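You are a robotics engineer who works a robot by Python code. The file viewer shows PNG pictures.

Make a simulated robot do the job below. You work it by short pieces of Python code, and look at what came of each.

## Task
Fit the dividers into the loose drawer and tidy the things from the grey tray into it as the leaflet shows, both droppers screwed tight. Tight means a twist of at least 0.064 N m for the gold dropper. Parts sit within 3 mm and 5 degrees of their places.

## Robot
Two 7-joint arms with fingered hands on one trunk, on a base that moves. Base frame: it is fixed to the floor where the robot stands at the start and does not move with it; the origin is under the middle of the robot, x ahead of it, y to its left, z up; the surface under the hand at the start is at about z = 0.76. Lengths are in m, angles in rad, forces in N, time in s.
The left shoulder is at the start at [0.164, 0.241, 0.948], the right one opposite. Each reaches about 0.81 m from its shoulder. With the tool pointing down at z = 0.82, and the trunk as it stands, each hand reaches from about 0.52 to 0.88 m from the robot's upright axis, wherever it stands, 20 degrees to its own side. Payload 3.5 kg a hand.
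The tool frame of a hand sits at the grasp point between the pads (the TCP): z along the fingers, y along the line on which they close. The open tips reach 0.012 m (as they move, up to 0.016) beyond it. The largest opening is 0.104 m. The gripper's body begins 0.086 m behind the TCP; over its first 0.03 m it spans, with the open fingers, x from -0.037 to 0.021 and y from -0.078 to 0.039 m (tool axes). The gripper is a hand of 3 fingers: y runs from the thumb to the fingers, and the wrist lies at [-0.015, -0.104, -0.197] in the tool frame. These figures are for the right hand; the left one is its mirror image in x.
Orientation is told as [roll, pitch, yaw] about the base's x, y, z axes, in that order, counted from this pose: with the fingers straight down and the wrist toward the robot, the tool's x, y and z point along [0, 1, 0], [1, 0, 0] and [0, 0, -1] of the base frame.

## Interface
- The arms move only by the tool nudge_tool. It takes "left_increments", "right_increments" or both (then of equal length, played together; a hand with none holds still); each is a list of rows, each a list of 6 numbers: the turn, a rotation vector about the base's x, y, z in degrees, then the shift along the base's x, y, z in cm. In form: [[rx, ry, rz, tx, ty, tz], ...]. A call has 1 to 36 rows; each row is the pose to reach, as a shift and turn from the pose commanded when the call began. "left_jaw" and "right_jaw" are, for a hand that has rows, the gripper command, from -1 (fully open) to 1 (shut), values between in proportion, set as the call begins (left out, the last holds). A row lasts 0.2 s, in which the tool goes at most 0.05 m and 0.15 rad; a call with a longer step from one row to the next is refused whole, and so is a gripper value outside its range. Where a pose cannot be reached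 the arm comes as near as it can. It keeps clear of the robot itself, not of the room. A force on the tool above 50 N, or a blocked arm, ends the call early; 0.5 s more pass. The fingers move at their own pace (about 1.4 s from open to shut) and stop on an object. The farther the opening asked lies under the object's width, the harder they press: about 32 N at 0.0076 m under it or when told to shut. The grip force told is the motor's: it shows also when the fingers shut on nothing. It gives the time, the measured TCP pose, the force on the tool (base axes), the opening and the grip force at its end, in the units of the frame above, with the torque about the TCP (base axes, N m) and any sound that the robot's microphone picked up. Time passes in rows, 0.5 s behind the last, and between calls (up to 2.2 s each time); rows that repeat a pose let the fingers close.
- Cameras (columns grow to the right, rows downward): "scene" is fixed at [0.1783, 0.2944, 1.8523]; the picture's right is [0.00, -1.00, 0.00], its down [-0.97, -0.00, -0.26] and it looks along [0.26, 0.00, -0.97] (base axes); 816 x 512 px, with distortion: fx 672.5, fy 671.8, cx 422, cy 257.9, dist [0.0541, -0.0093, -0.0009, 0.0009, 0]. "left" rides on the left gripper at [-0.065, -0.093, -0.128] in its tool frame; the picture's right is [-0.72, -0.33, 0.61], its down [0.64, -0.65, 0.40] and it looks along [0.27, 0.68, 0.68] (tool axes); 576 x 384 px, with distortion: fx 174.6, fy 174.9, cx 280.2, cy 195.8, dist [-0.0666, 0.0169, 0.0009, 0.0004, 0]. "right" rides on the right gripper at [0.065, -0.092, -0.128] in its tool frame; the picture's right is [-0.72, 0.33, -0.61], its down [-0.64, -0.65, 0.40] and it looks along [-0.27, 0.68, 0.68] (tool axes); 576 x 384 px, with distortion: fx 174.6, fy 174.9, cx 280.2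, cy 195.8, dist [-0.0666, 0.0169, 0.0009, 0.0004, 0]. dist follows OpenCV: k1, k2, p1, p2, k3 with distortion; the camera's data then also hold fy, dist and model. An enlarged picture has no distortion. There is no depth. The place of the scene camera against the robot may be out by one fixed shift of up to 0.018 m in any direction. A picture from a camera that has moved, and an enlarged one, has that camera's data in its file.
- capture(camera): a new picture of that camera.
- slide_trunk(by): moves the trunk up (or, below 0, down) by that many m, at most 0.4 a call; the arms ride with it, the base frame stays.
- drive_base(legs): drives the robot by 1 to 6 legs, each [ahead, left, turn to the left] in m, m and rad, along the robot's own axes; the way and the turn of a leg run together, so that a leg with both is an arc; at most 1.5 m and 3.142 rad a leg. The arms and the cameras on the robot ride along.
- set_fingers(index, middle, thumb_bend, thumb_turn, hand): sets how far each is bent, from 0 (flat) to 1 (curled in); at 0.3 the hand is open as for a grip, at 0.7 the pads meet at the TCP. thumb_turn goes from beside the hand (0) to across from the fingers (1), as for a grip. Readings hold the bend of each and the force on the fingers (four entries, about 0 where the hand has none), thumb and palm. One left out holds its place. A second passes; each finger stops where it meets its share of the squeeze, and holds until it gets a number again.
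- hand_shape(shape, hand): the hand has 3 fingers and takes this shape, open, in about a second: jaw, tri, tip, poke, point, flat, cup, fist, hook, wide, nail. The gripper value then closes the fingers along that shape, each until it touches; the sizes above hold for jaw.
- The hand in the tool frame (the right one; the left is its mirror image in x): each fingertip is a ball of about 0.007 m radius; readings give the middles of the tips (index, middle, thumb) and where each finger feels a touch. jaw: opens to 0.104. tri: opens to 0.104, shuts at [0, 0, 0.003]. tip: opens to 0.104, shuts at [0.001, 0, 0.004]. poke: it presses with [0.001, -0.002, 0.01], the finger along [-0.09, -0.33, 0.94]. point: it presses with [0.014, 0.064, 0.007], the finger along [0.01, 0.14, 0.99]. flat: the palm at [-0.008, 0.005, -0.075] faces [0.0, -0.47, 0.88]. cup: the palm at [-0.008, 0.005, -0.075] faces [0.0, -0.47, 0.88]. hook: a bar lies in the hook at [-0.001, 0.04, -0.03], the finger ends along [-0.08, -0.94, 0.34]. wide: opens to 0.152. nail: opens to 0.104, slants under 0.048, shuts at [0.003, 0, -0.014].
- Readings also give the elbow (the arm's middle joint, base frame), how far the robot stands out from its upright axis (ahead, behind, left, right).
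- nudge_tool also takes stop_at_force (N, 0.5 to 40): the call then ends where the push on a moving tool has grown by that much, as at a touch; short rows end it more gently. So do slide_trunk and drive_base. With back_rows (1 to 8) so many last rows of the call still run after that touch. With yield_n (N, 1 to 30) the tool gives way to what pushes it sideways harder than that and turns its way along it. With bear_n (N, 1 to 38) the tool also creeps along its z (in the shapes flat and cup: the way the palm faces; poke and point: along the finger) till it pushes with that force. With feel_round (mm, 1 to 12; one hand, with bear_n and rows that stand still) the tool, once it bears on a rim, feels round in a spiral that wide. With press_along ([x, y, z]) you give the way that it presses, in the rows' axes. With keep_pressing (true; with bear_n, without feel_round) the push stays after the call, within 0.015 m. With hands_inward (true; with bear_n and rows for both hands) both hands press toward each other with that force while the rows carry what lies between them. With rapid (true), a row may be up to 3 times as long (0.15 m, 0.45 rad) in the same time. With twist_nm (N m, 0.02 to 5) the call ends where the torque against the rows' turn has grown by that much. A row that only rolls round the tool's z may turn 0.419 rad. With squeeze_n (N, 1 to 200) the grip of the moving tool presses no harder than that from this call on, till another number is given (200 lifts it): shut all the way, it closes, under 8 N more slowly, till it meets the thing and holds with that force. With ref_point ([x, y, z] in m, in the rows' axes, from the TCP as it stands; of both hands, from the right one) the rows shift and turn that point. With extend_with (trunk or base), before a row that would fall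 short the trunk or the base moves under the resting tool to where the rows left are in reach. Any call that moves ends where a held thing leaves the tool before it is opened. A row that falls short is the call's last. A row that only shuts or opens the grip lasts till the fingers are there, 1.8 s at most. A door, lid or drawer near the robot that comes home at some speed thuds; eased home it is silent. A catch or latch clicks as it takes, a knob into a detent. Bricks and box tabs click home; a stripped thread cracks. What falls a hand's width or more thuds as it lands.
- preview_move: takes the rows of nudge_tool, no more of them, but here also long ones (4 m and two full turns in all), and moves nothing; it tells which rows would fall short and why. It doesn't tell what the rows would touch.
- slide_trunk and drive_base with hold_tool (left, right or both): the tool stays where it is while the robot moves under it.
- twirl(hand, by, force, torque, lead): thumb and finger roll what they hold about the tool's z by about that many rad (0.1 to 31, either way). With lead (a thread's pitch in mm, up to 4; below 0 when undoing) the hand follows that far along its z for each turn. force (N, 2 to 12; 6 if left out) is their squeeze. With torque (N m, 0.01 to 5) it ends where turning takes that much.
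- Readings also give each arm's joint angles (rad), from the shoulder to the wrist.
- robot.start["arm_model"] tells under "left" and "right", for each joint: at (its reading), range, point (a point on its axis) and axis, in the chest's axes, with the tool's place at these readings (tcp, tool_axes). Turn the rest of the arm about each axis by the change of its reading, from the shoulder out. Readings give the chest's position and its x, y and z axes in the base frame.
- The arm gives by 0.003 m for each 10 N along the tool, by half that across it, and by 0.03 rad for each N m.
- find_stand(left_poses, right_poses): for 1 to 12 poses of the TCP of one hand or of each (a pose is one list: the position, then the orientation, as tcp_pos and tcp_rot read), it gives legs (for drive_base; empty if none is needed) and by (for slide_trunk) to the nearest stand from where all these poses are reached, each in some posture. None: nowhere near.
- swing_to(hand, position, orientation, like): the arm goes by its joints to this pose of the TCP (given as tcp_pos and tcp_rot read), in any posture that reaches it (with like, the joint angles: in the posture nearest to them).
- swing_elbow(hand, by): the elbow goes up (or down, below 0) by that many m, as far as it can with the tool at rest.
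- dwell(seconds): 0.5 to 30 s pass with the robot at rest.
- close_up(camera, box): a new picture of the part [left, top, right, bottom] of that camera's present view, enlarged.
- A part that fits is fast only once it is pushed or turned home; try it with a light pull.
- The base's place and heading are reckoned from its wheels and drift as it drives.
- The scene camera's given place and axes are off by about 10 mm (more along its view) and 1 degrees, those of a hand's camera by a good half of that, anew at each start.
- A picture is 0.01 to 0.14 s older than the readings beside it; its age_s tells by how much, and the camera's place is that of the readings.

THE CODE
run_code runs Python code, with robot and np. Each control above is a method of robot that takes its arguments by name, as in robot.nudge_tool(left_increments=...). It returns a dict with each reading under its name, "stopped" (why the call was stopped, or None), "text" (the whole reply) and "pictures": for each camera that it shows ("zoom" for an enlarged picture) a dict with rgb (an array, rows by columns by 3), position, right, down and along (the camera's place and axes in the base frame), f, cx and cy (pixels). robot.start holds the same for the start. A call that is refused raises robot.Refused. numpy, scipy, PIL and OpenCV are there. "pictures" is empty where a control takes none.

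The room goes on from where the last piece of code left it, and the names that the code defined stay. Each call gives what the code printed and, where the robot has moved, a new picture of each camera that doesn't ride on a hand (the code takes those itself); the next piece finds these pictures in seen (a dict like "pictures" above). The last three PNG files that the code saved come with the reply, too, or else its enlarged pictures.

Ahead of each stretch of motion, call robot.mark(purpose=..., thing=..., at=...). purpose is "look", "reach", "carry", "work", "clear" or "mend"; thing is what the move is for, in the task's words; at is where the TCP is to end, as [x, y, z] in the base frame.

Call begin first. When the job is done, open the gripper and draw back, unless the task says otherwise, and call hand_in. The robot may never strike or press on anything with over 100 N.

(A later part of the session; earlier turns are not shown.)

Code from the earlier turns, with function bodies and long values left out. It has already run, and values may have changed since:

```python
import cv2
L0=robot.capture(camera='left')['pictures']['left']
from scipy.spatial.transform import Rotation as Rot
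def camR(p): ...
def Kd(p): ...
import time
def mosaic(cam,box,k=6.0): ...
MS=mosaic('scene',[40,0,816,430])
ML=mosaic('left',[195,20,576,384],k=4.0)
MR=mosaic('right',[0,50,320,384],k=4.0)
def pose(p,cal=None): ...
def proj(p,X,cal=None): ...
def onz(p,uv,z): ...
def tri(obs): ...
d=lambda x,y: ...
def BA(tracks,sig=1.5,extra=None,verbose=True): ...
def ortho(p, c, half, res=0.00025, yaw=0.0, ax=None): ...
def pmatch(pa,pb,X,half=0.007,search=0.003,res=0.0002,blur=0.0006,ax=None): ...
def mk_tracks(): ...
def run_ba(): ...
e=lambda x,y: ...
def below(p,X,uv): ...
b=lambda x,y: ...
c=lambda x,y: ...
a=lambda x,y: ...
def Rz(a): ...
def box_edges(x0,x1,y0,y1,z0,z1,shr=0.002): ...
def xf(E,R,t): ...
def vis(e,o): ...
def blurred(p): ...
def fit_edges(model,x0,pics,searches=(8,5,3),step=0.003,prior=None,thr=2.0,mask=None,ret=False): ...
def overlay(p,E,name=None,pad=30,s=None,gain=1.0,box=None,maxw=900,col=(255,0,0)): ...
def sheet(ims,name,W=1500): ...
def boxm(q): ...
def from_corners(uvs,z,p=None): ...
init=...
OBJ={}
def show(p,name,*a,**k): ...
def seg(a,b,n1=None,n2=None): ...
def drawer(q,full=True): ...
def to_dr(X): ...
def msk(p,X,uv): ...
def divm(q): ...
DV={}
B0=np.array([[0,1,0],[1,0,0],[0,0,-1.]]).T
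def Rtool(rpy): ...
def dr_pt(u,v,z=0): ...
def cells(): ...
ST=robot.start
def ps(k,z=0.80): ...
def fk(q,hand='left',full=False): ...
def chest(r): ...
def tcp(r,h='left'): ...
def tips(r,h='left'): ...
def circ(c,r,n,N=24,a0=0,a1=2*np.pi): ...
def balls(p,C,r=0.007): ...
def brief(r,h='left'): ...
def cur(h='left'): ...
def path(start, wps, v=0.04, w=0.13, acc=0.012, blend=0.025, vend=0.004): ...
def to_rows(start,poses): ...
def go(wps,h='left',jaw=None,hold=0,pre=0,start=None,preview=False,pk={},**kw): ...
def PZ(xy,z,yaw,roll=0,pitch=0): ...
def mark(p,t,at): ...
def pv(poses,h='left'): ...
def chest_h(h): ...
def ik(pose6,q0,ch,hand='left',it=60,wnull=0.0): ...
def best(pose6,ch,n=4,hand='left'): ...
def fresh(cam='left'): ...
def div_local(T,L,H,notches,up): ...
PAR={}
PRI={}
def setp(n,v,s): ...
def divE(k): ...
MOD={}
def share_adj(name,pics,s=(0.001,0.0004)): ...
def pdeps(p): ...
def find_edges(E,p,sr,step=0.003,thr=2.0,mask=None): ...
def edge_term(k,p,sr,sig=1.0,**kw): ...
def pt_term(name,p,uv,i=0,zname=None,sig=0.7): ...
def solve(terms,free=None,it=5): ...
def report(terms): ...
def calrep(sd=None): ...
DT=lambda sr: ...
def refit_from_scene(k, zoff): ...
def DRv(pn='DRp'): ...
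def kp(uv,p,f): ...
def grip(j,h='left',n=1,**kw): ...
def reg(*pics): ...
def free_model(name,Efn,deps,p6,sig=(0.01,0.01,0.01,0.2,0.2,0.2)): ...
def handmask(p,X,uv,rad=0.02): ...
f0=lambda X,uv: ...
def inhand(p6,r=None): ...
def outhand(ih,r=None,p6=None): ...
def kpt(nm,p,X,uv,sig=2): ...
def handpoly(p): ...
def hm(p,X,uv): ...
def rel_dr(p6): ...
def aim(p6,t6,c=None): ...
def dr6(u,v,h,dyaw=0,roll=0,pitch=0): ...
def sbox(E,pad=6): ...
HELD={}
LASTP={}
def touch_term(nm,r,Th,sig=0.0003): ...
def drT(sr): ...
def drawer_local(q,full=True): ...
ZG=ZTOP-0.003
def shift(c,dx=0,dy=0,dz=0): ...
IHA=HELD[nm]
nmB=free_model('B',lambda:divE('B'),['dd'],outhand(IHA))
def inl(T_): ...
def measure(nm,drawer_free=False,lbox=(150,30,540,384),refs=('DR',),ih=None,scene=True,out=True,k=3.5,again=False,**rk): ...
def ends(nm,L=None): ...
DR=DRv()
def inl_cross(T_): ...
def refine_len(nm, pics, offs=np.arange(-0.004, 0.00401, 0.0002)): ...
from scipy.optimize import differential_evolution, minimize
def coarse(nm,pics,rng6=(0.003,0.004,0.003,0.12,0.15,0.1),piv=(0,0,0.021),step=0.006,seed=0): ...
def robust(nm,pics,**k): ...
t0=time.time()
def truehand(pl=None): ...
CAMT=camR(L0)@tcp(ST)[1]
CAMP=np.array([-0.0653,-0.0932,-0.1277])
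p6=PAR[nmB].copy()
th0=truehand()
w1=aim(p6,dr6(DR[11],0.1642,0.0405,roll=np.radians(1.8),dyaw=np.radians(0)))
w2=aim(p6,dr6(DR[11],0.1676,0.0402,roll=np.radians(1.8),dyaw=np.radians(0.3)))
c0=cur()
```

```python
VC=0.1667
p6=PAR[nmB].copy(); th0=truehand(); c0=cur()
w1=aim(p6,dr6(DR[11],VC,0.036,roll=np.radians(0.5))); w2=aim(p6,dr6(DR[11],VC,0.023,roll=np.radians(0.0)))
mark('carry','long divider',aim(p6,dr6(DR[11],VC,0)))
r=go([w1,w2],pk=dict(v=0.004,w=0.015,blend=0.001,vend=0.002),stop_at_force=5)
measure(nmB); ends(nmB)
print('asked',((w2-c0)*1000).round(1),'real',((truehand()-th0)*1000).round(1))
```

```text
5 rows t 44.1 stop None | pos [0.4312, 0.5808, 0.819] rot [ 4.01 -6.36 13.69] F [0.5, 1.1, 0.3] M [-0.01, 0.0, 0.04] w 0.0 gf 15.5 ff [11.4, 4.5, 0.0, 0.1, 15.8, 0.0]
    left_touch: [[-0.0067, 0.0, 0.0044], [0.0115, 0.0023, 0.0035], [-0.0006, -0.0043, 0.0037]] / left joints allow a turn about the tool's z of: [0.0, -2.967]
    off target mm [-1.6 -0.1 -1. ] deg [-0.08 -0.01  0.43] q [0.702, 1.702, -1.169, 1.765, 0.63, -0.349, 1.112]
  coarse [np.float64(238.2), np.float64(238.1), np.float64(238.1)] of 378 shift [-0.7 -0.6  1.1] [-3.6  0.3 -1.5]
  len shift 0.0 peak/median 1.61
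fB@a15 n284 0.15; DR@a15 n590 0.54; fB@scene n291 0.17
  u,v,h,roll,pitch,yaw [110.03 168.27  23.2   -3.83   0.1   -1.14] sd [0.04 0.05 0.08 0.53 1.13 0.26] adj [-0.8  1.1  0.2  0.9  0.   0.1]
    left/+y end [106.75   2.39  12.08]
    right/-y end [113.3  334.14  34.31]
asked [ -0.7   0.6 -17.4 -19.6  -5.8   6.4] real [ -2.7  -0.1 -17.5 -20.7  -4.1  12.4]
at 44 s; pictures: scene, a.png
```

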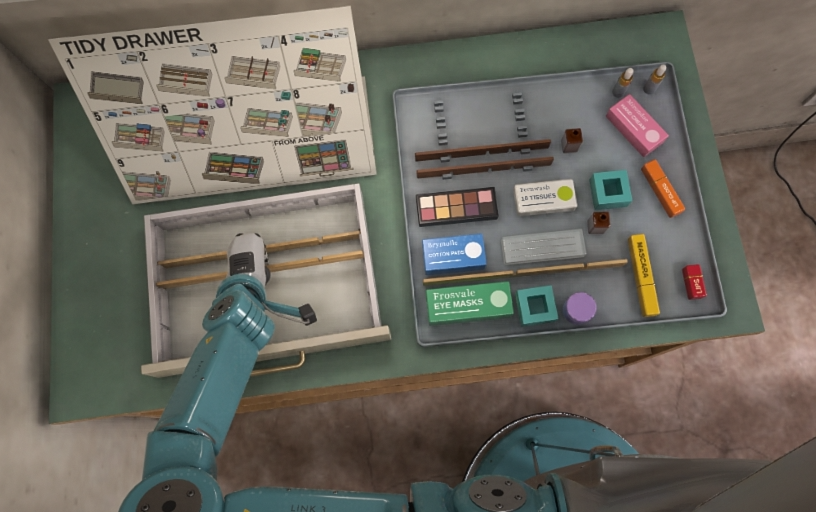

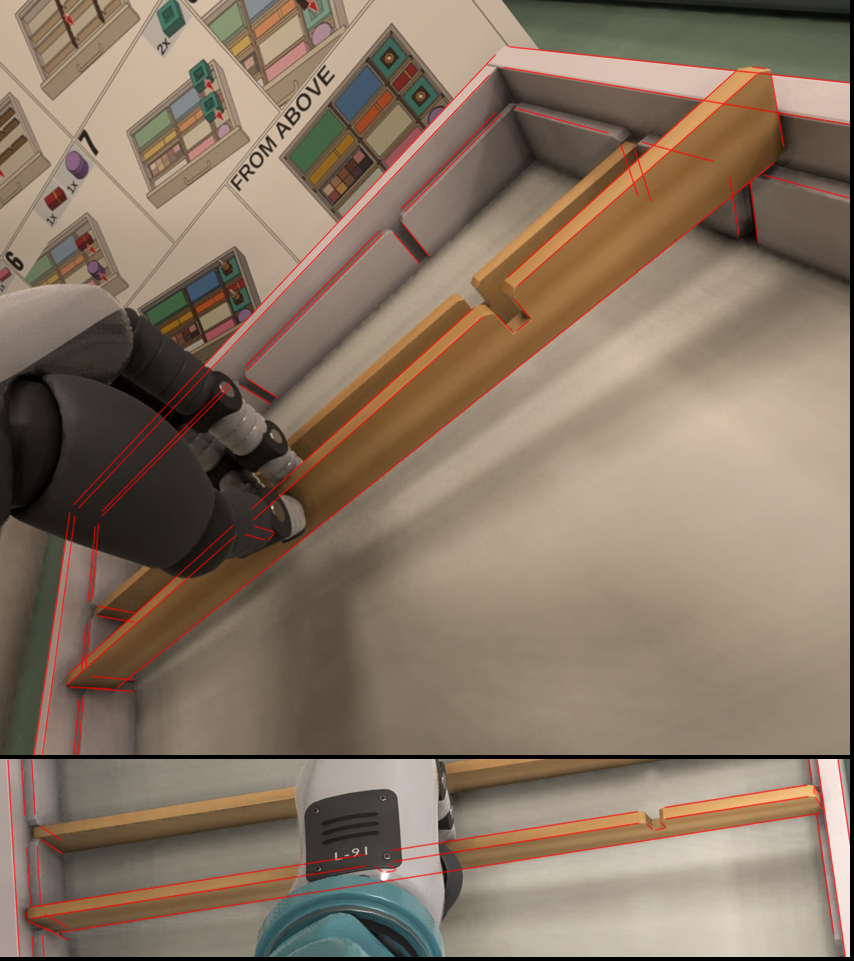

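```python
p6=PAR[nmB].copy(); th0=truehand(); c0=cur()
w2=aim(p6,dr6(DR[11]-0.0002,0.1672,0.0265,roll=np.radians(-1.3),dyaw=np.radians(-0.1)))
mark('mend','long divider',w2)
r=go([w2],pk=dict(v=0.002,w=0.012,vend=0.0015),stop_at_force=5)
measure(nmB); ends(nmB)
print('asked',((w2-c0)*1000).round(1),'real',((truehand()-th0)*1000).round(1))
```

```text
4 rows t 45.2 stop None | pos [0.434, 0.579, 0.8227] rot [ 6.36 -6.76 14.15] F [-0.4, 0.0, -0.2] M [-0.03, -0.02, 0.06] w 0.0 gf 14.8 ff [11.1, 3.8, 0.0, 0.1, 15.7, 0.0]
    left_touch: [[-0.0088, -0.0014, 0.0038], [0.0115, 0.0014, 0.0021], [0.0007, -0.0045, 0.0045]] / left joints allow a turn about the tool's z of: [0.175, -2.793]
    off target mm [ 0.3 -2.3  0.3] deg [-0.18 -0.1  -0.29] q [0.723, 1.695, -1.168, 1.798, 0.565, -0.426, 1.155]
  coarse [np.float64(237.4), np.float64(237.4), np.float64(237.4)] of 378 shift [-0.8  2.5 -0.2] [-1.1  1.4 -0.2]
  len shift 0.0 peak/median 1.34
fB@a16 n286 0.13; DR@a16 n513 0.63; fB@scene n293 0.16
  u,v,h,roll,pitch,yaw [108.79 167.5   26.55  -2.72   1.23  -0.76] sd [0.04 0.06 0.08 0.58 1.12 0.28] adj [-0.5 -0.5 -0.7  0.4 -0.5  0.1]
    left/+y end [106.77   1.42  18.68]
    right/-y end [110.81 333.58  34.43]
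asked [ 2.5  0.5  3.4 44.2 -5.3 13. ] real [ 3.  -0.7  3.7 40.4 -8.3  9. ]
at 45 s; pictures: scene, a.png
```

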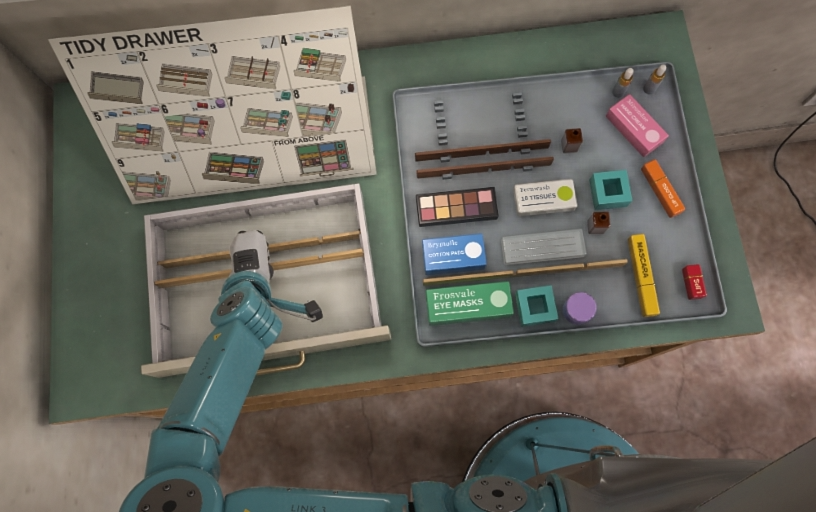

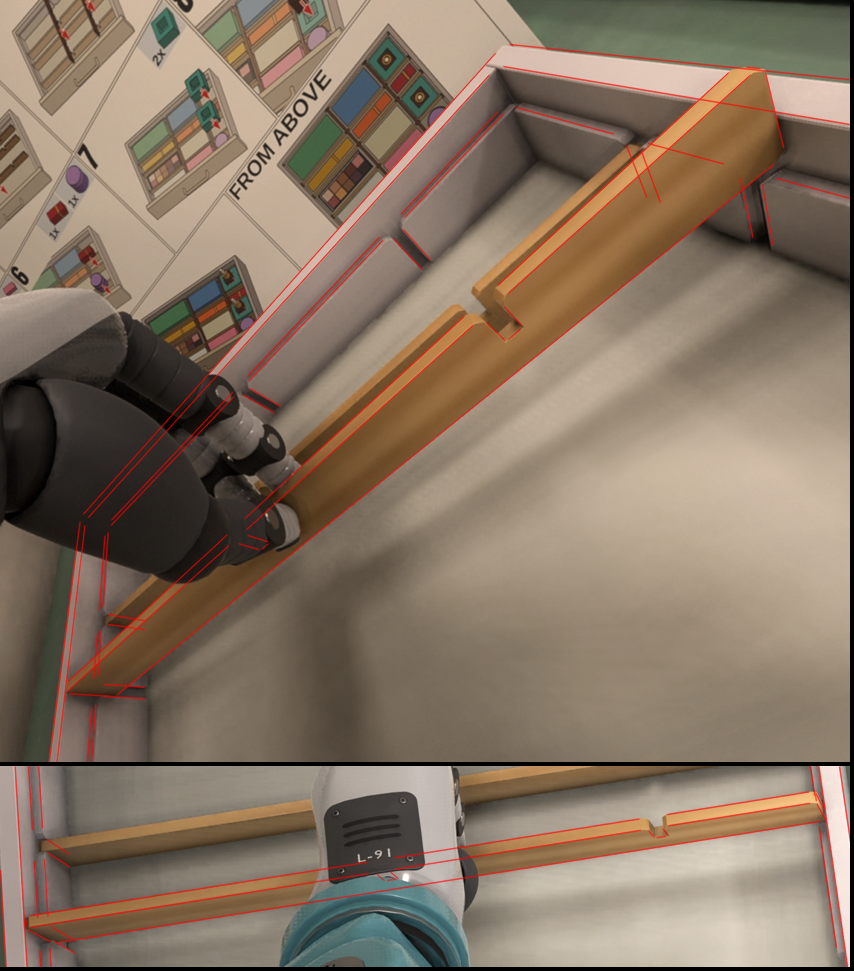

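```python
def endviews(nm,L=None,name='b.png',hw=(110,70),raw=True):
    L=L or PAR['dd'][2]
    E=MOD[nm][1]()+drawer(DRv()); R_=Rot.from_euler('xyz',PAR[nm][3:]); ims=[]
    for p,h_ in zip((LASTP['l'],LASTP['s']),hw):
        for s in (1,-1):
            u=proj(p,PAR[nm][:3]+R_.apply([0,s*(L/2-0.003),0.005]))[0]; bx=[u[0]-h_,u[1]-h_,u[0]+h_,u[1]+h_]
            ims.append(show(p,None,bx,s=330/h_,gain=1.4) if raw else overlay(p,E,box=bx,s=330/h_,gain=1.4))
    sheet(ims,name,W=1400)
endviews(nmB); endviews(nmB,name='c.png',raw=False)
```

```text
at 45 s; pictures: b.png, c.png
```

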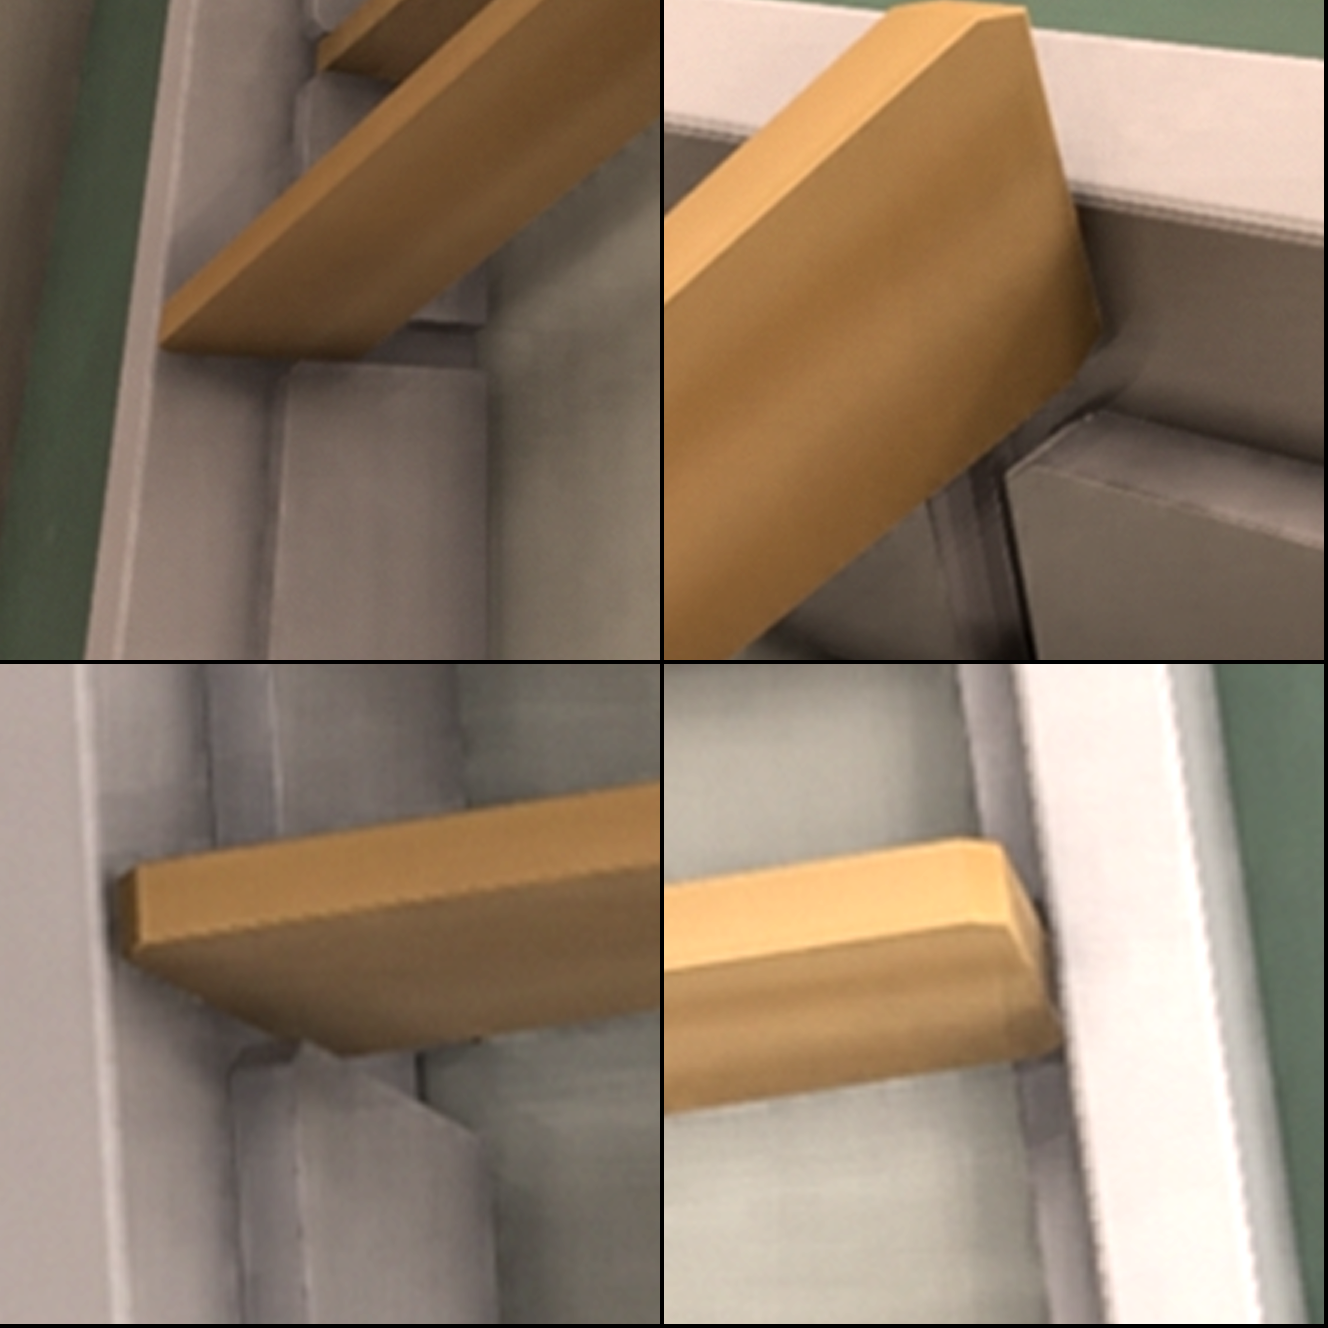

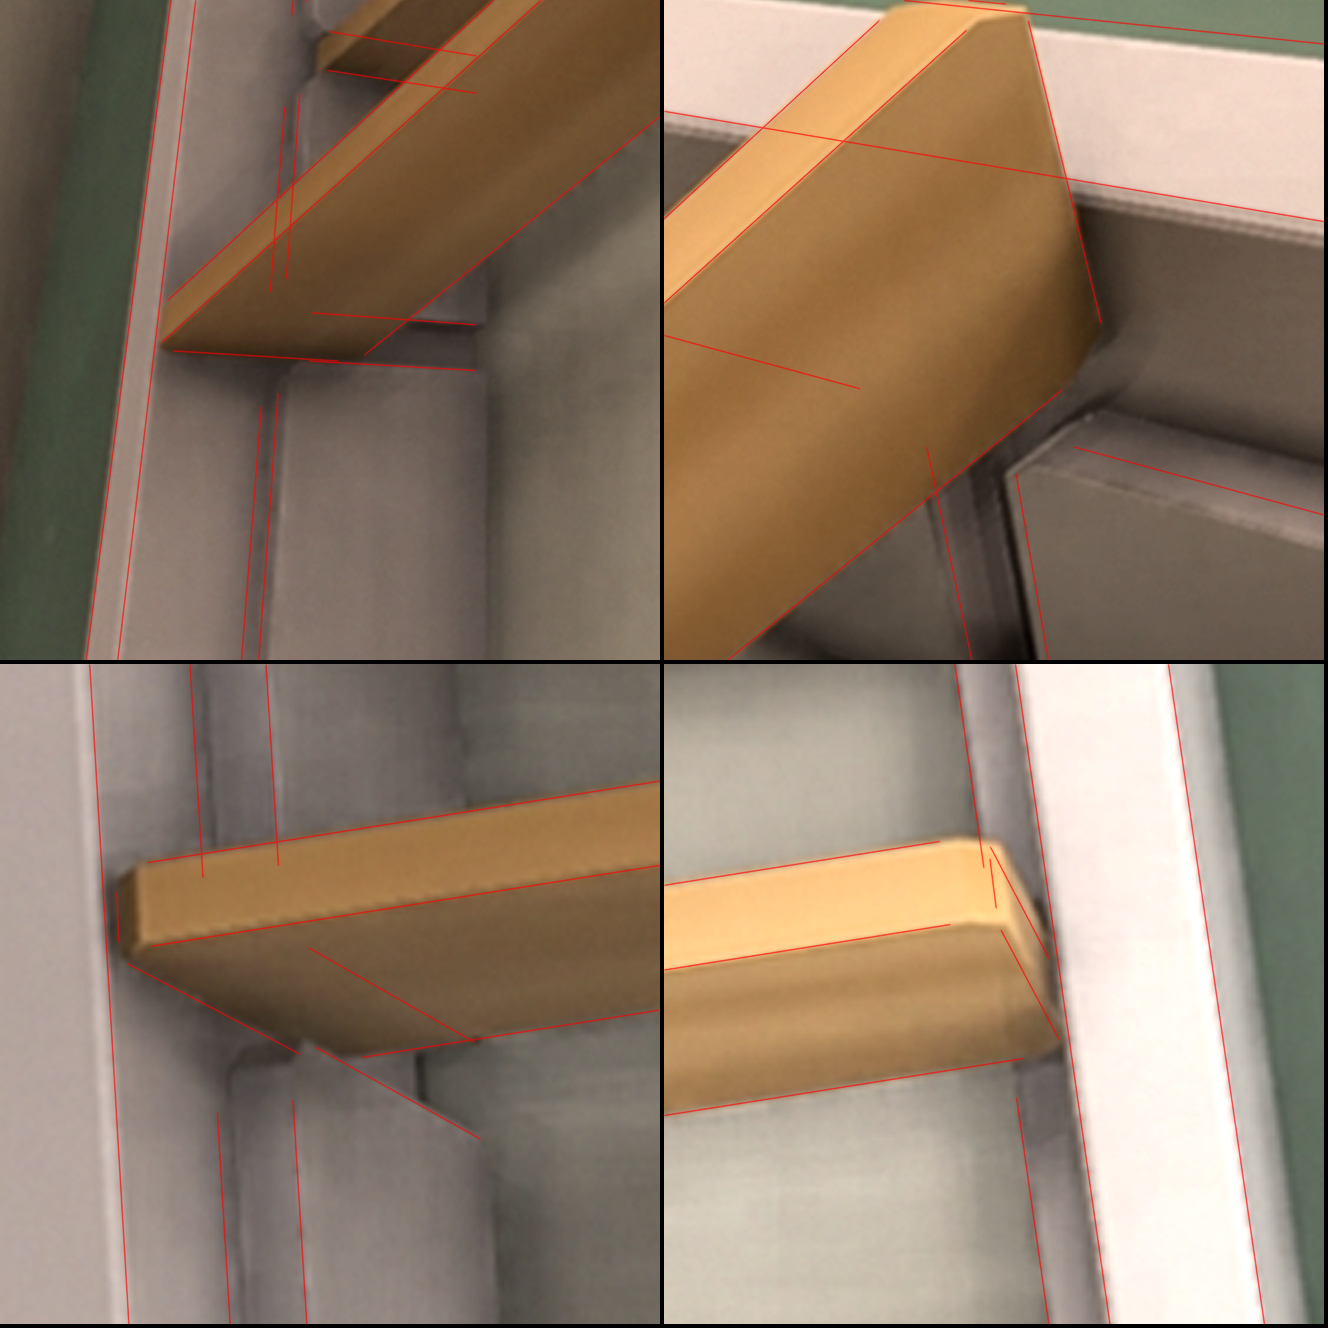

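```python
def dmove(du=0,dv=0,dh=0,c=None):
    c=cur() if c is None else c
    return np.r_[c[:3]+Rz(DR[2])@[-du,-dv,dh],c[3:]]
th0=truehand(); c0=cur(); w2=dmove(-0.0013,-0.0017,0)
r=go([w2],pk=dict(v=0.002,vend=0.0015))
measure(nmB); ends(nmB)
print('asked',((w2-c0)*1000).round(1),'real',((truehand()-th0)*1000).round(1))
```

```text
2 rows t 45.8 stop None | pos [0.4349, 0.5802, 0.8229] rot [ 6.36 -6.7  14.15] F [0.0, -0.1, 0.1] M [-0.06, 0.01, 0.04] w 0.0 gf 14.9 ff [11.5, 4.0, 0.0, 0.0, 15.7, 0.0]
    left_touch: [[-0.0098, -0.0012, 0.0034], [0.0127, 0.0012, 0.003], [-0.0005, -0.0057, 0.003]] / left joints allow a turn about the tool's z of: [0.175, -2.793]
    off target mm [-0.1 -0.7  0.2] deg [0.   0.06 0.  ] q [0.721, 1.691, -1.161, 1.787, 0.581, -0.422, 1.138]
  coarse [np.float64(236.9), np.float64(236.9), np.float64(236.7)] of 377 shift [ 0.7 -1.3  0.2] [ 0.2 -0.4  0.8]
  len shift 0.0 peak/median 1.59
fB@a17 n286 0.16; DR@a17 n561 0.40; fB@scene n302 0.19
  u,v,h,roll,pitch,yaw [106.69 167.75  26.78  -2.66   0.76  -0.05] sd [0.04 0.05 0.08 0.53 1.12 0.27] adj [ 0.4  0.4 -0.5 -0.5 -0.2 -0.1]
    left/+y end [106.64   1.65  19.06]
    right/-y end [106.74 333.85  34.49]
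asked [1.  1.9 0.  0.  0.  0. ] real [ 1.6  0.8  0.5 -0.8  0.9  1.1]
at 46 s; pictures: scene, a.png
```

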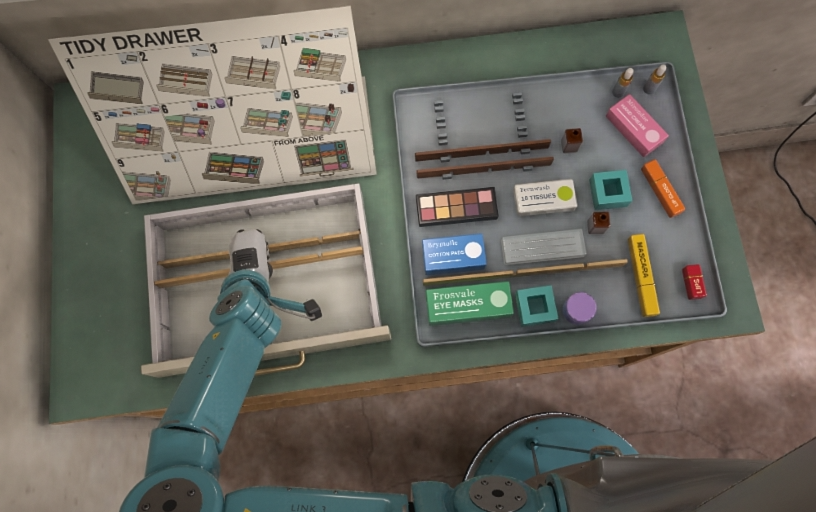

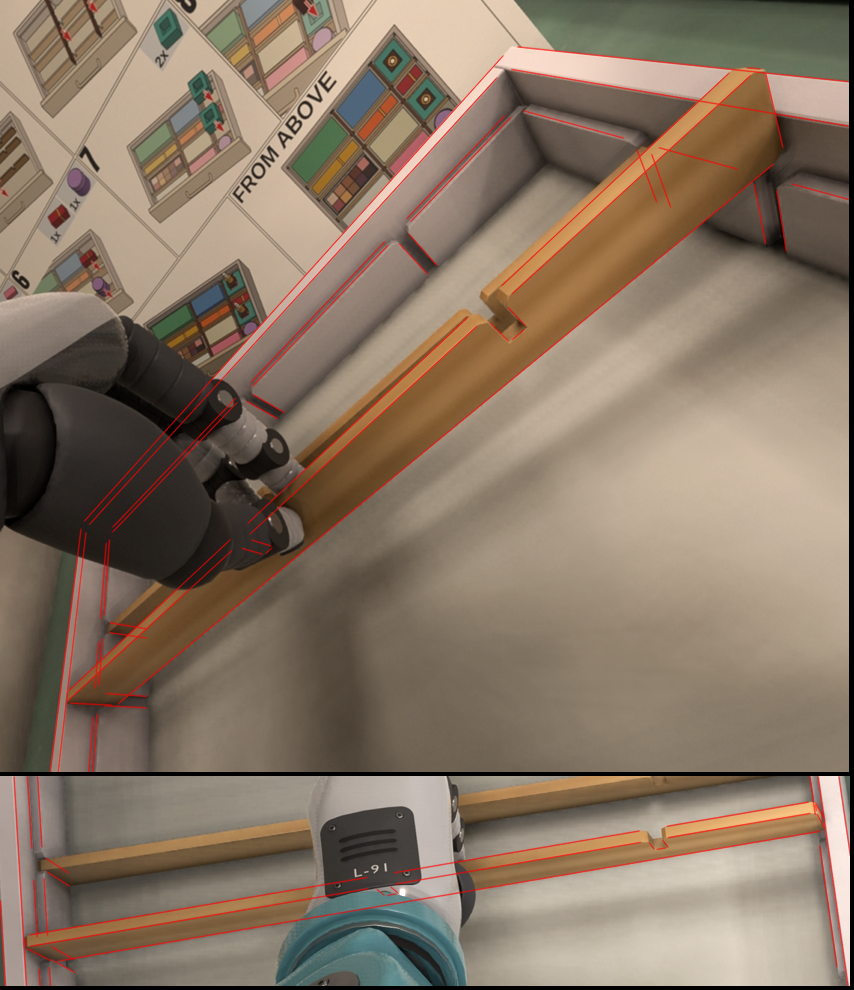

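```python
mark('clear','long divider',cur())
r=grip(0.72,n=2)
measure(nmB,ih=False,rng6=(0.002,0.002,0.03,0.07,0.05,0.02),piv=(0,0,0.0)); ends(nmB)
```

```text
t 47.2 stop None | pos [0.435, 0.5802, 0.8224] rot [ 6.59 -6.82 14.09] F [0.5, -0.2, -0.1] M [-0.03, 0.03, 0.0] w 0.015 gf 0.0 ff [0.0, 0.1, 0.0, 0.1, 0.1, 0.0]
    left_mean force: [-0.09, -0.54, -0.2] / right_mean force: [-0.11, 0.06, -0.23] / left joints allow a turn about the tool's z of: [0.175, -2.793]
    tips [[-0.0074, 0.0143, 0.0041], [0.0111, 0.0131, 0.0036], [0.0, -0.0157, 0.0032]]
  coarse [np.float64(230.1), np.float64(230.0), np.float64(229.1)] of 379 shift [ -0.9   2.3 -26.3] [ 2.5  0.2 -0.1]
  len shift 0.2 peak/median 1.6
fB@a18 n320 0.16; DR@a18 n585 0.43; fB@scene n299 0.15
  u,v,h,roll,pitch,yaw [107.17 166.63  -0.59  -0.21   0.18  -0.14] sd [0.04 0.06 0.09 0.7  1.11 0.3 ] adj [-0.   0.1 -0.5 -0.5 -0.1 -0.1]
    left/+y end [106.77   0.35  -1.19]
    right/-y end [107.56 332.9    0.  ]
at 47 s; pictures: scene, a.png
```

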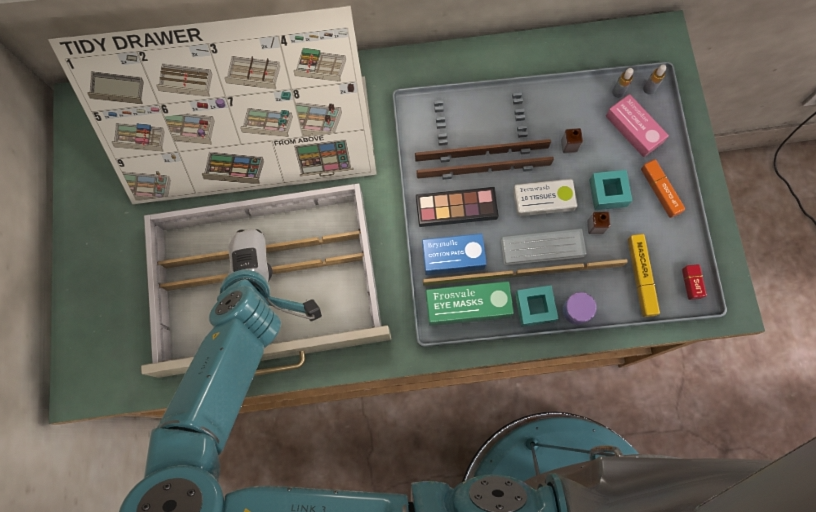

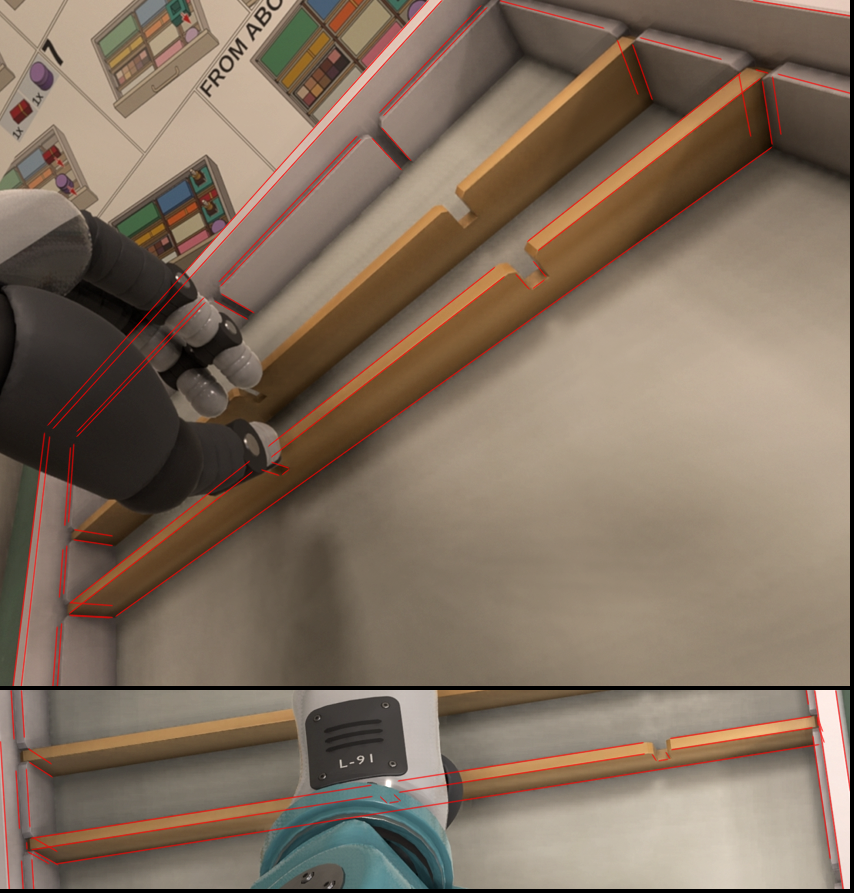

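```python
def seat(k,u,v,dyaw,kind):
    setp('s'+k,[u,v],0.001)
    MOD['s'+k]=(['s'+k,'DRp'],lambda:xf(divE(kind),Rz(PAR['DRp'][2]+dyaw),dr6(PAR['s'+k][0],PAR['s'+k][1],0)[:3]))
seat('A',DR[10],0.1665,0,'A'); seat('B',0.1072,0.1667,0,'B')
MSg=mosaic('scene',[415,180,735,335])
ims=[]
for k,(uvs,z) in init.items():
    z=z-0.0035; q0=from_corners(uvs,z); PAR['p'+k][:]=q0[:3]; PAR['d'+k][:]=[OBJ[k][3]*1.007,OBJ[k][4]*1.007,z-PAR['zt'][0]]
    PRI['d'+k]=(PAR['d'+k].copy(),np.full(3,0.003)); PRI['p'+k]=(PAR['p'+k].copy(),np.array([.005,.005,.05]))
    for sr in (7,4,3,2.5):
        T_=[edge_term(k,p,sr) for p in ((MSg if k=='green' else MS),ML,MR)]; solve(T_,free=['p'+k,'d'+k])
    print(k,PAR['p'+k][:2],round(np.degrees(PAR['p'+k][2]),1),(PAR['d'+k]*1000).round(1),end=' '); report(T_)
    ims.append(overlay(MSg if k=='green' else MS,MOD[k][1](),s=0.85,pad=15))
sheet(ims,'a.png')
solve([edge_term('C',p,2.5,mask=msk) for p in (MSg,ML,MR)],free=['pC']); print(PAR['pC'],PAR['zt'])
```

```text
green [0.3835 0.2454] 6.7 [ 52.8 134.1  35.6] green@scene n180 0.34; green@aL0 n176 0.27
blue [0.4658 0.2694] 6.8 [52.6 97.7 33.6] blue@scene n131 0.26; blue@aL0 n141 0.21
pal [0.5516 0.2656] 6.7 [ 52.5 133.5  17.7] pal@scene n169 0.19; pal@aL0 n169 0.43; pal@aR0 n78 0.57
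tissue [0.5692 0.1167] 6.7 [49.2 97.5 22.2] tissue@scene n147 0.59; tissue@aL0 n144 0.73; tissue@aR0 n132 0.42
clear [0.4837 0.1214] 6.8 [ 44.8 132.4  15.8] clear@scene n171 0.36; clear@aL0 n153 0.30; clear@aR0 n127 0.71
pink [ 0.701  -0.0428] -51.6 [44.9 98.9 28.9] pink@scene n155 0.20; pink@aL0 n153 0.50; pink@aR0 n156 0.25
masc [ 0.4367 -0.0388] -83.6 [ 22.  133.4  21.7] masc@scene n155 1.01; masc@aL0 n70 0.76; masc@aR0 n97 0.99
gloss [ 0.5875 -0.0806] 115.9 [21.4 98.6 21.9] gloss@scene n122 0.30; gloss@aL0 n123 0.51; gloss@aR0 n123 0.51
lips [ 0.4264 -0.1186] 96.9 [21.4 52.2 22.7] lips@scene n79 0.26; lips@aR0 n80 0.57
teal1 [0.5821 0.0078] 6.6 [55.2 55.5 31.4] teal1@scene n129 0.43; teal1@aL0 n124 0.41; teal1@aR0 n103 0.27
teal2 [0.3812 0.1368] 9.3 [55.4 55.3 31.9] teal2@scene n129 0.16; teal2@aL0 n103 0.25
bot1 [0.6696 0.0704] 4.8 [24.1 25.9 41.3] bot1@scene n73 0.66; bot1@aL0 n74 0.44; bot1@aR0 n74 0.55
bot2 [0.5218 0.0311] 4.0 [25.  24.3 42.5] bot2@scene n67 0.74; bot2@aL0 n70 0.53; bot2@aR0 n61 0.59
[0.4373 0.1551 0.1166] [0.768]
at 47 s; pictures: a.png
```

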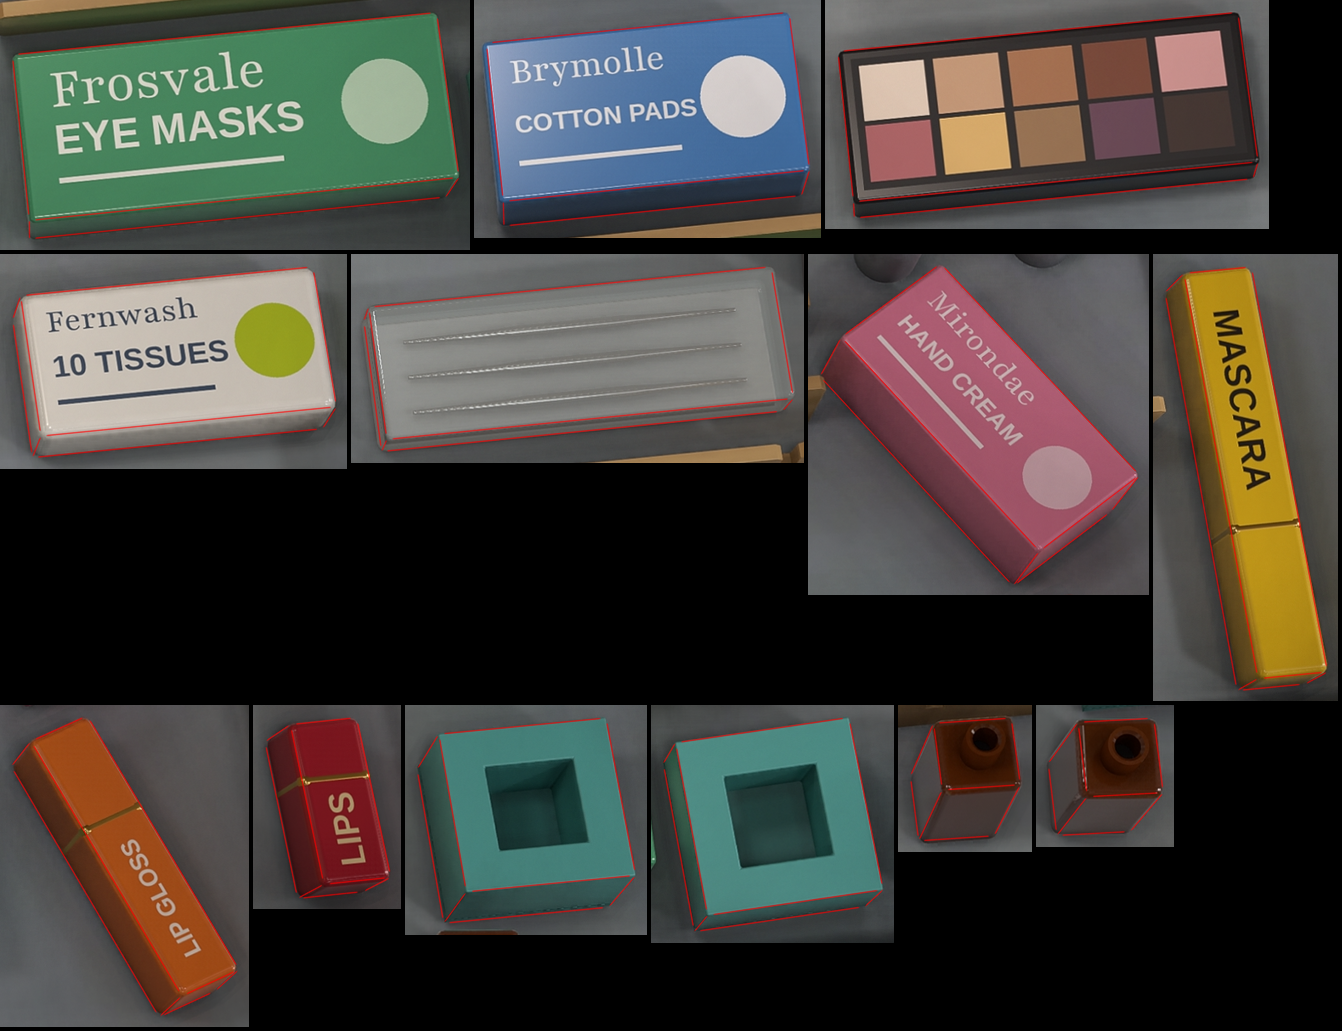

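```python
qC=PAR['pC']; gC=qC[:2]+Rz(qC[2])[:2,:2]@[0.0,-0.003]
c0=cur()
wps=[(shift(c0,dz=0.012),0.015),np.r_[c0[0]+0.005,c0[1]-0.02,0.852,0,0,c0[5]],PZ([0.455,0.25],0.85,qC[2]),PZ(gC,0.838,qC[2]),PZ(gC,0.812,qC[2])]
rr=go(wps,preview=True,pk=dict(blend=0.03))
if 'every row' in rr['text']:
    mark('reach','long divider',[*gC,ZG])
    r=go(wps,jaw=0.74,pk=dict(blend=0.03))
    L6=reg(mosaic('left',[190,30,540,384],k=3.5))
    for sr in (5,3): T_=[edge_term(k,L6,sr,mask=hm) for k in ('C','clear','tissue','teal2','S2')]; solve(T_,free=[L6['adjn']])
    report(T_); print(PAR[L6['adjn']]*1000,truehand(L6),gC)
    overlay(L6,MOD['C'][1]()+MOD['clear'][1]()+balls(L6,tips(r)),'b.png',s=0.9,gain=1.3)
```

```text
16 rows: every row is in reach

16 rows t 50.8 stop None | pos [0.4394, 0.1539, 0.8115] rot [0.11 0.29 7.1 ] F [-0.4, 1.0, 0.4] M [0.02, 0.03, 0.02] w 0.0145 gf 0.1 ff [0.1, 0.0, 0.0, 0.0, 0.0, 0.0]
    left joints allow a turn about the tool's z of: [4.363, -1.396]
    off target mm [ 1.8  1.7 -0.5] deg [0.11 0.29 0.42] q [0.853, 0.71, -1.161, 2.241, 0.283, -1.66, 1.351]
C@a19 n266 0.18; clear@a19 n73 1.73; tissue@a19 n135 0.56; teal2@a19 n122 0.75; S2@a19 n125 0.26
[ 0.8094  1.7885  1.5144  0.2227  1.1952 -1.2769] [0.44   0.1545 0.8129 0.0028 0.0029 0.1259] [0.4376 0.1522]
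at 51 s; pictures: scene, b.png
```

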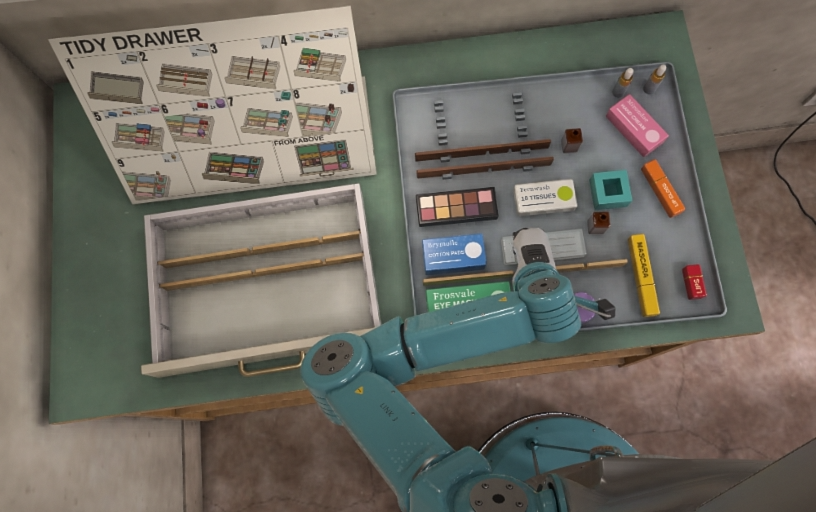

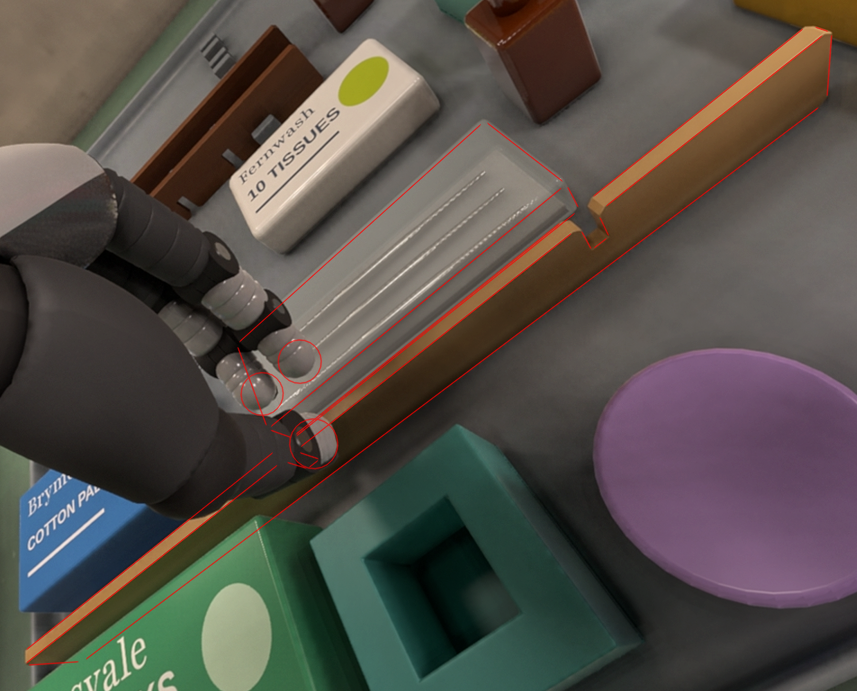

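```python
tg=PZ(gC,ZG,qC[2]+np.radians(2.5),pitch=np.radians(-3))
r=go([tg],start=truehand(L6),pk=dict(v=0.01),stop_at_force=5)
if r['stopped'] is None:
    r=grip(1.0,n=2,squeeze_n=15)
    nmC=free_model('C',lambda:divE('C'),['dd'],outhand(IHA)); HELD[nmC]=IHA
    c0=cur(); h6=aim(PAR[nmC],dr6(DR[12],0.165,0.060,roll=np.radians(1.5)))
    mark('carry','long divider',aim(PAR[nmC],dr6(DR[12],VC,0)))
    wps=[(shift(c0,dz=0.02),0.012),np.r_[c0[:2],0.868,c0[3:]],PZ([0.43,0.30],0.872,np.radians(11)),np.r_[h6[0],h6[1]-0.02,0.868,h6[3:]],h6]
    rr=go(wps,preview=True,pk=dict(blend=0.025))
    if 'every row' in rr['text']:
        r=go(wps,pk=dict(blend=0.025))
        measure(nmC,refs=('DR','sA','sB')); ends(nmC); print('in hand',HELD[nmC][0],np.degrees(Rot.from_matrix(B0@HELD[nmC][1]).as_euler('xyz')))
```

```text
3 rows t 52.1 stop None | pos [0.4366, 0.1502, 0.7943] rot [-0.34 -2.98  8.42] F [0.2, -0.7, 0.5] M [0.0, 0.03, -0.01] w 0.0145 gf 0.2 ff [0.0, 0.1, 0.0, 0.0, 0.0, 0.0]
    left joints allow a turn about the tool's z of: [4.538, -0.524]
    off target mm [-1.  -2.   1.8] deg [-0.34  0.02 -0.76] q [0.796, 0.703, -1.208, 2.227, 0.143, -1.627, 1.405]
t 53.5 stop None | pos [0.4365, 0.1502, 0.7941] rot [-0.34 -2.98  8.42] F [-0.5, -0.3, 0.5] M [0.02, 0.03, -0.03] w 0.0026 gf 14.9 ff [8.7, 4.3, 0.1, 0.0, 12.8, 0.0]
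    left_mean force: [0.08, -0.14, 0.16] / left_touch: [[-0.006, 0.003, 0.0047], [0.0114, 0.0026, 0.0021], [-0.0002, -0.003, 0.0022]] / right_mean force: [0.21, 0.33, -0.04] / left joints allow a turn about the tool's z of: [4.538, -0.524]
    tips [[-0.006, 0.0057, 0.004], [0.0104, 0.0061, 0.0028], [0.0006, -0.008, 0.002]]
17 rows: every row is in reach

17 rows t 57.3 stop None | pos [0.3653, 0.5667, 0.8566] rot [-0.11 -3.5  13.24] F [-0.4, 0.3, -0.8] M [0.02, 0.01, -0.03] w 0.0024 gf 14.7 ff [8.5, 4.1, 0.0, 0.0, 12.6, 0.0]
    left_touch: [[-0.0063, 0.0021, 0.0039], [0.0107, 0.0017, 0.0031], [0.0004, -0.0031, 0.0028]] / left joints allow a turn about the tool's z of: [6.283, -2.618]
    off target mm [-0.6  0.4  0.5] deg [0.24 0.09 0.43] q [0.602, 1.977, -1.201, 1.962, 0.59, -0.173, 1.295]
  coarse [np.float64(240.8), np.float64(240.8), np.float64(240.8)] of 364 shift [-0.9 -2.3  0.3] [-1.8 -0.1  1.8]
  len shift 0.0 peak/median 2.18
fC@a20 n284 0.13; DR@a20 n801 0.45; sA@a20 n191 0.28; sB@a20 n140 0.25; fC@scene n296 0.12
  u,v,h,roll,pitch,yaw [175.8  167.37  60.81  -0.05  -0.1    2.2 ] sd [0.03 0.05 0.07 0.52 1.05 0.22] adj [-0.1  0.1 -1.5  0.8 -0.6  0.1]
    left/+y end [182.18   1.21  60.68]
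    right/-y end [169.42 333.53  60.95]
in hand [ 0.0018 -0.002   0.0243] [ 0.0128  3.3924 -0.9127]
at 57 s; pictures: scene, a.png
```

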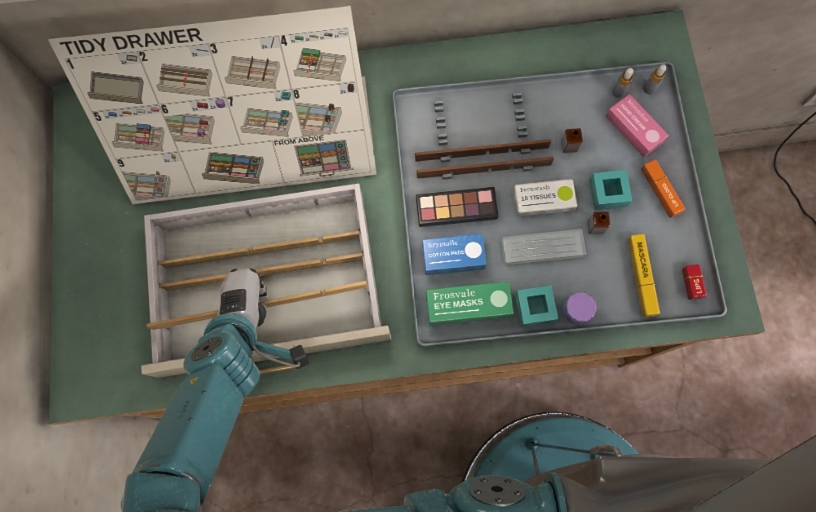

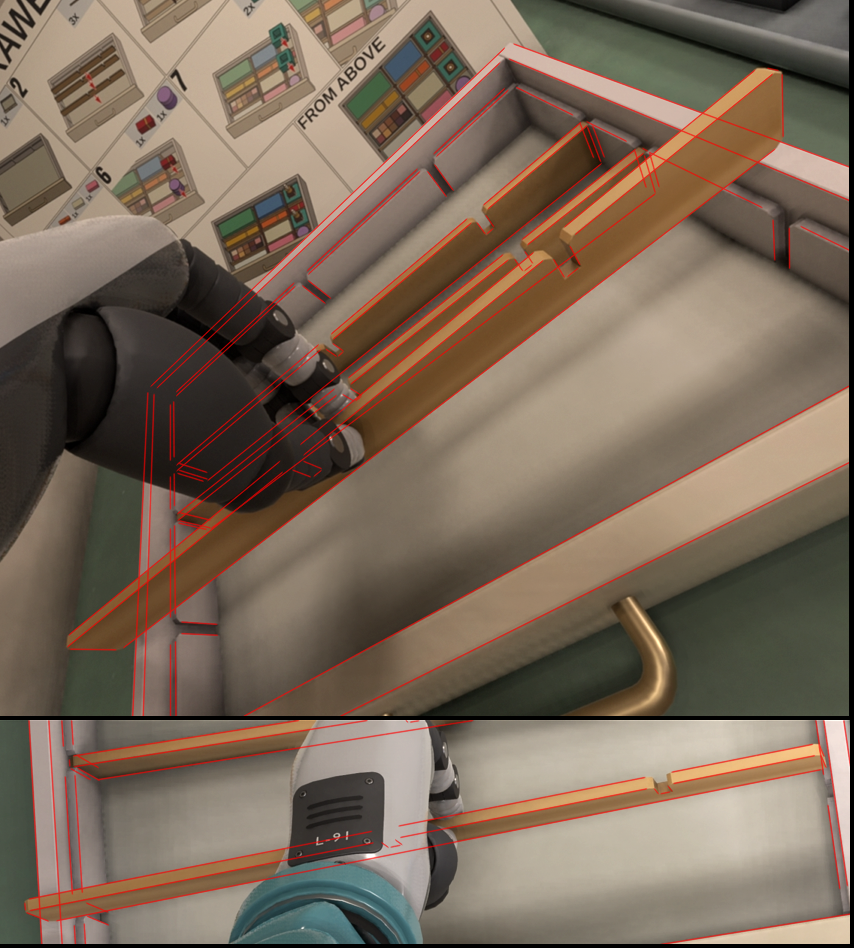

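```python
p6=PAR[nmC].copy(); ro=np.radians(1.6); th0=truehand(); c0=cur(); U3=DR[12]-0.0003
w1=aim(p6,dr6(U3,0.1642,0.054,roll=ro)); w2=aim(p6,dr6(U3,0.1642,0.0458,roll=ro)); w3=aim(p6,dr6(U3,0.1671,0.0452,roll=ro))
r=go([w1,w2,(w3,0.002)],pk=dict(v=0.006,w=0.025,blend=0.002,vend=0.002))
measure(nmC,refs=('DR','sA','sB')); ends(nmC)
print('asked',((w3-c0)*1000).round(1),'real',((truehand()-th0)*1000).round(1))
```

```text
5 rows t 58.7 stop None | pos [0.3669, 0.5656, 0.8371] rot [ 1.38 -3.95 11.17] F [-0.2, -0.3, -0.8] M [0.02, -0.01, -0.01] w 0.0024 gf 15.0 ff [8.5, 4.1, 0.0, 0.0, 12.6, 0.0]
    left_touch: [[-0.0063, 0.002, 0.0035], [0.0112, 0.0019, 0.0033], [0.0005, -0.0033, 0.0032]] / left joints allow a turn about the tool's z of: [6.283, -2.618]
    off target mm [-0.2 -1.  -3.8] deg [-0.16 -0.54  0.23] q [0.674, 1.918, -1.272, 1.937, 0.511, -0.197, 1.29]
  coarse [np.float64(254.1), np.float64(254.1), np.float64(254.1)] of 378 shift [1.1 1.1 0.8] [0.1 0.4 0.2]
  len shift 0.0 peak/median 1.65
fC@a21 n279 0.15; DR@a21 n751 0.42; sA@a21 n185 0.31; sB@a21 n185 0.30; fC@scene n295 0.12
  u,v,h,roll,pitch,yaw [173.18 166.82  42.67   1.45  -0.32   0.37] sd [0.03 0.07 0.06 0.54 1.06 0.24] adj [-1.2 -0.5  0.7  1.1  1.   0.9]
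    left/+y end [174.29   0.6   46.89]
    right/-y end [172.08 333.05  38.45]
asked [  1.8  -0.1 -15.7  28.8   1.4 -40.1] real [  2.3   0.3 -18.   25.8  -6.  -33.8]
at 59 s; pictures: scene, a.png
```

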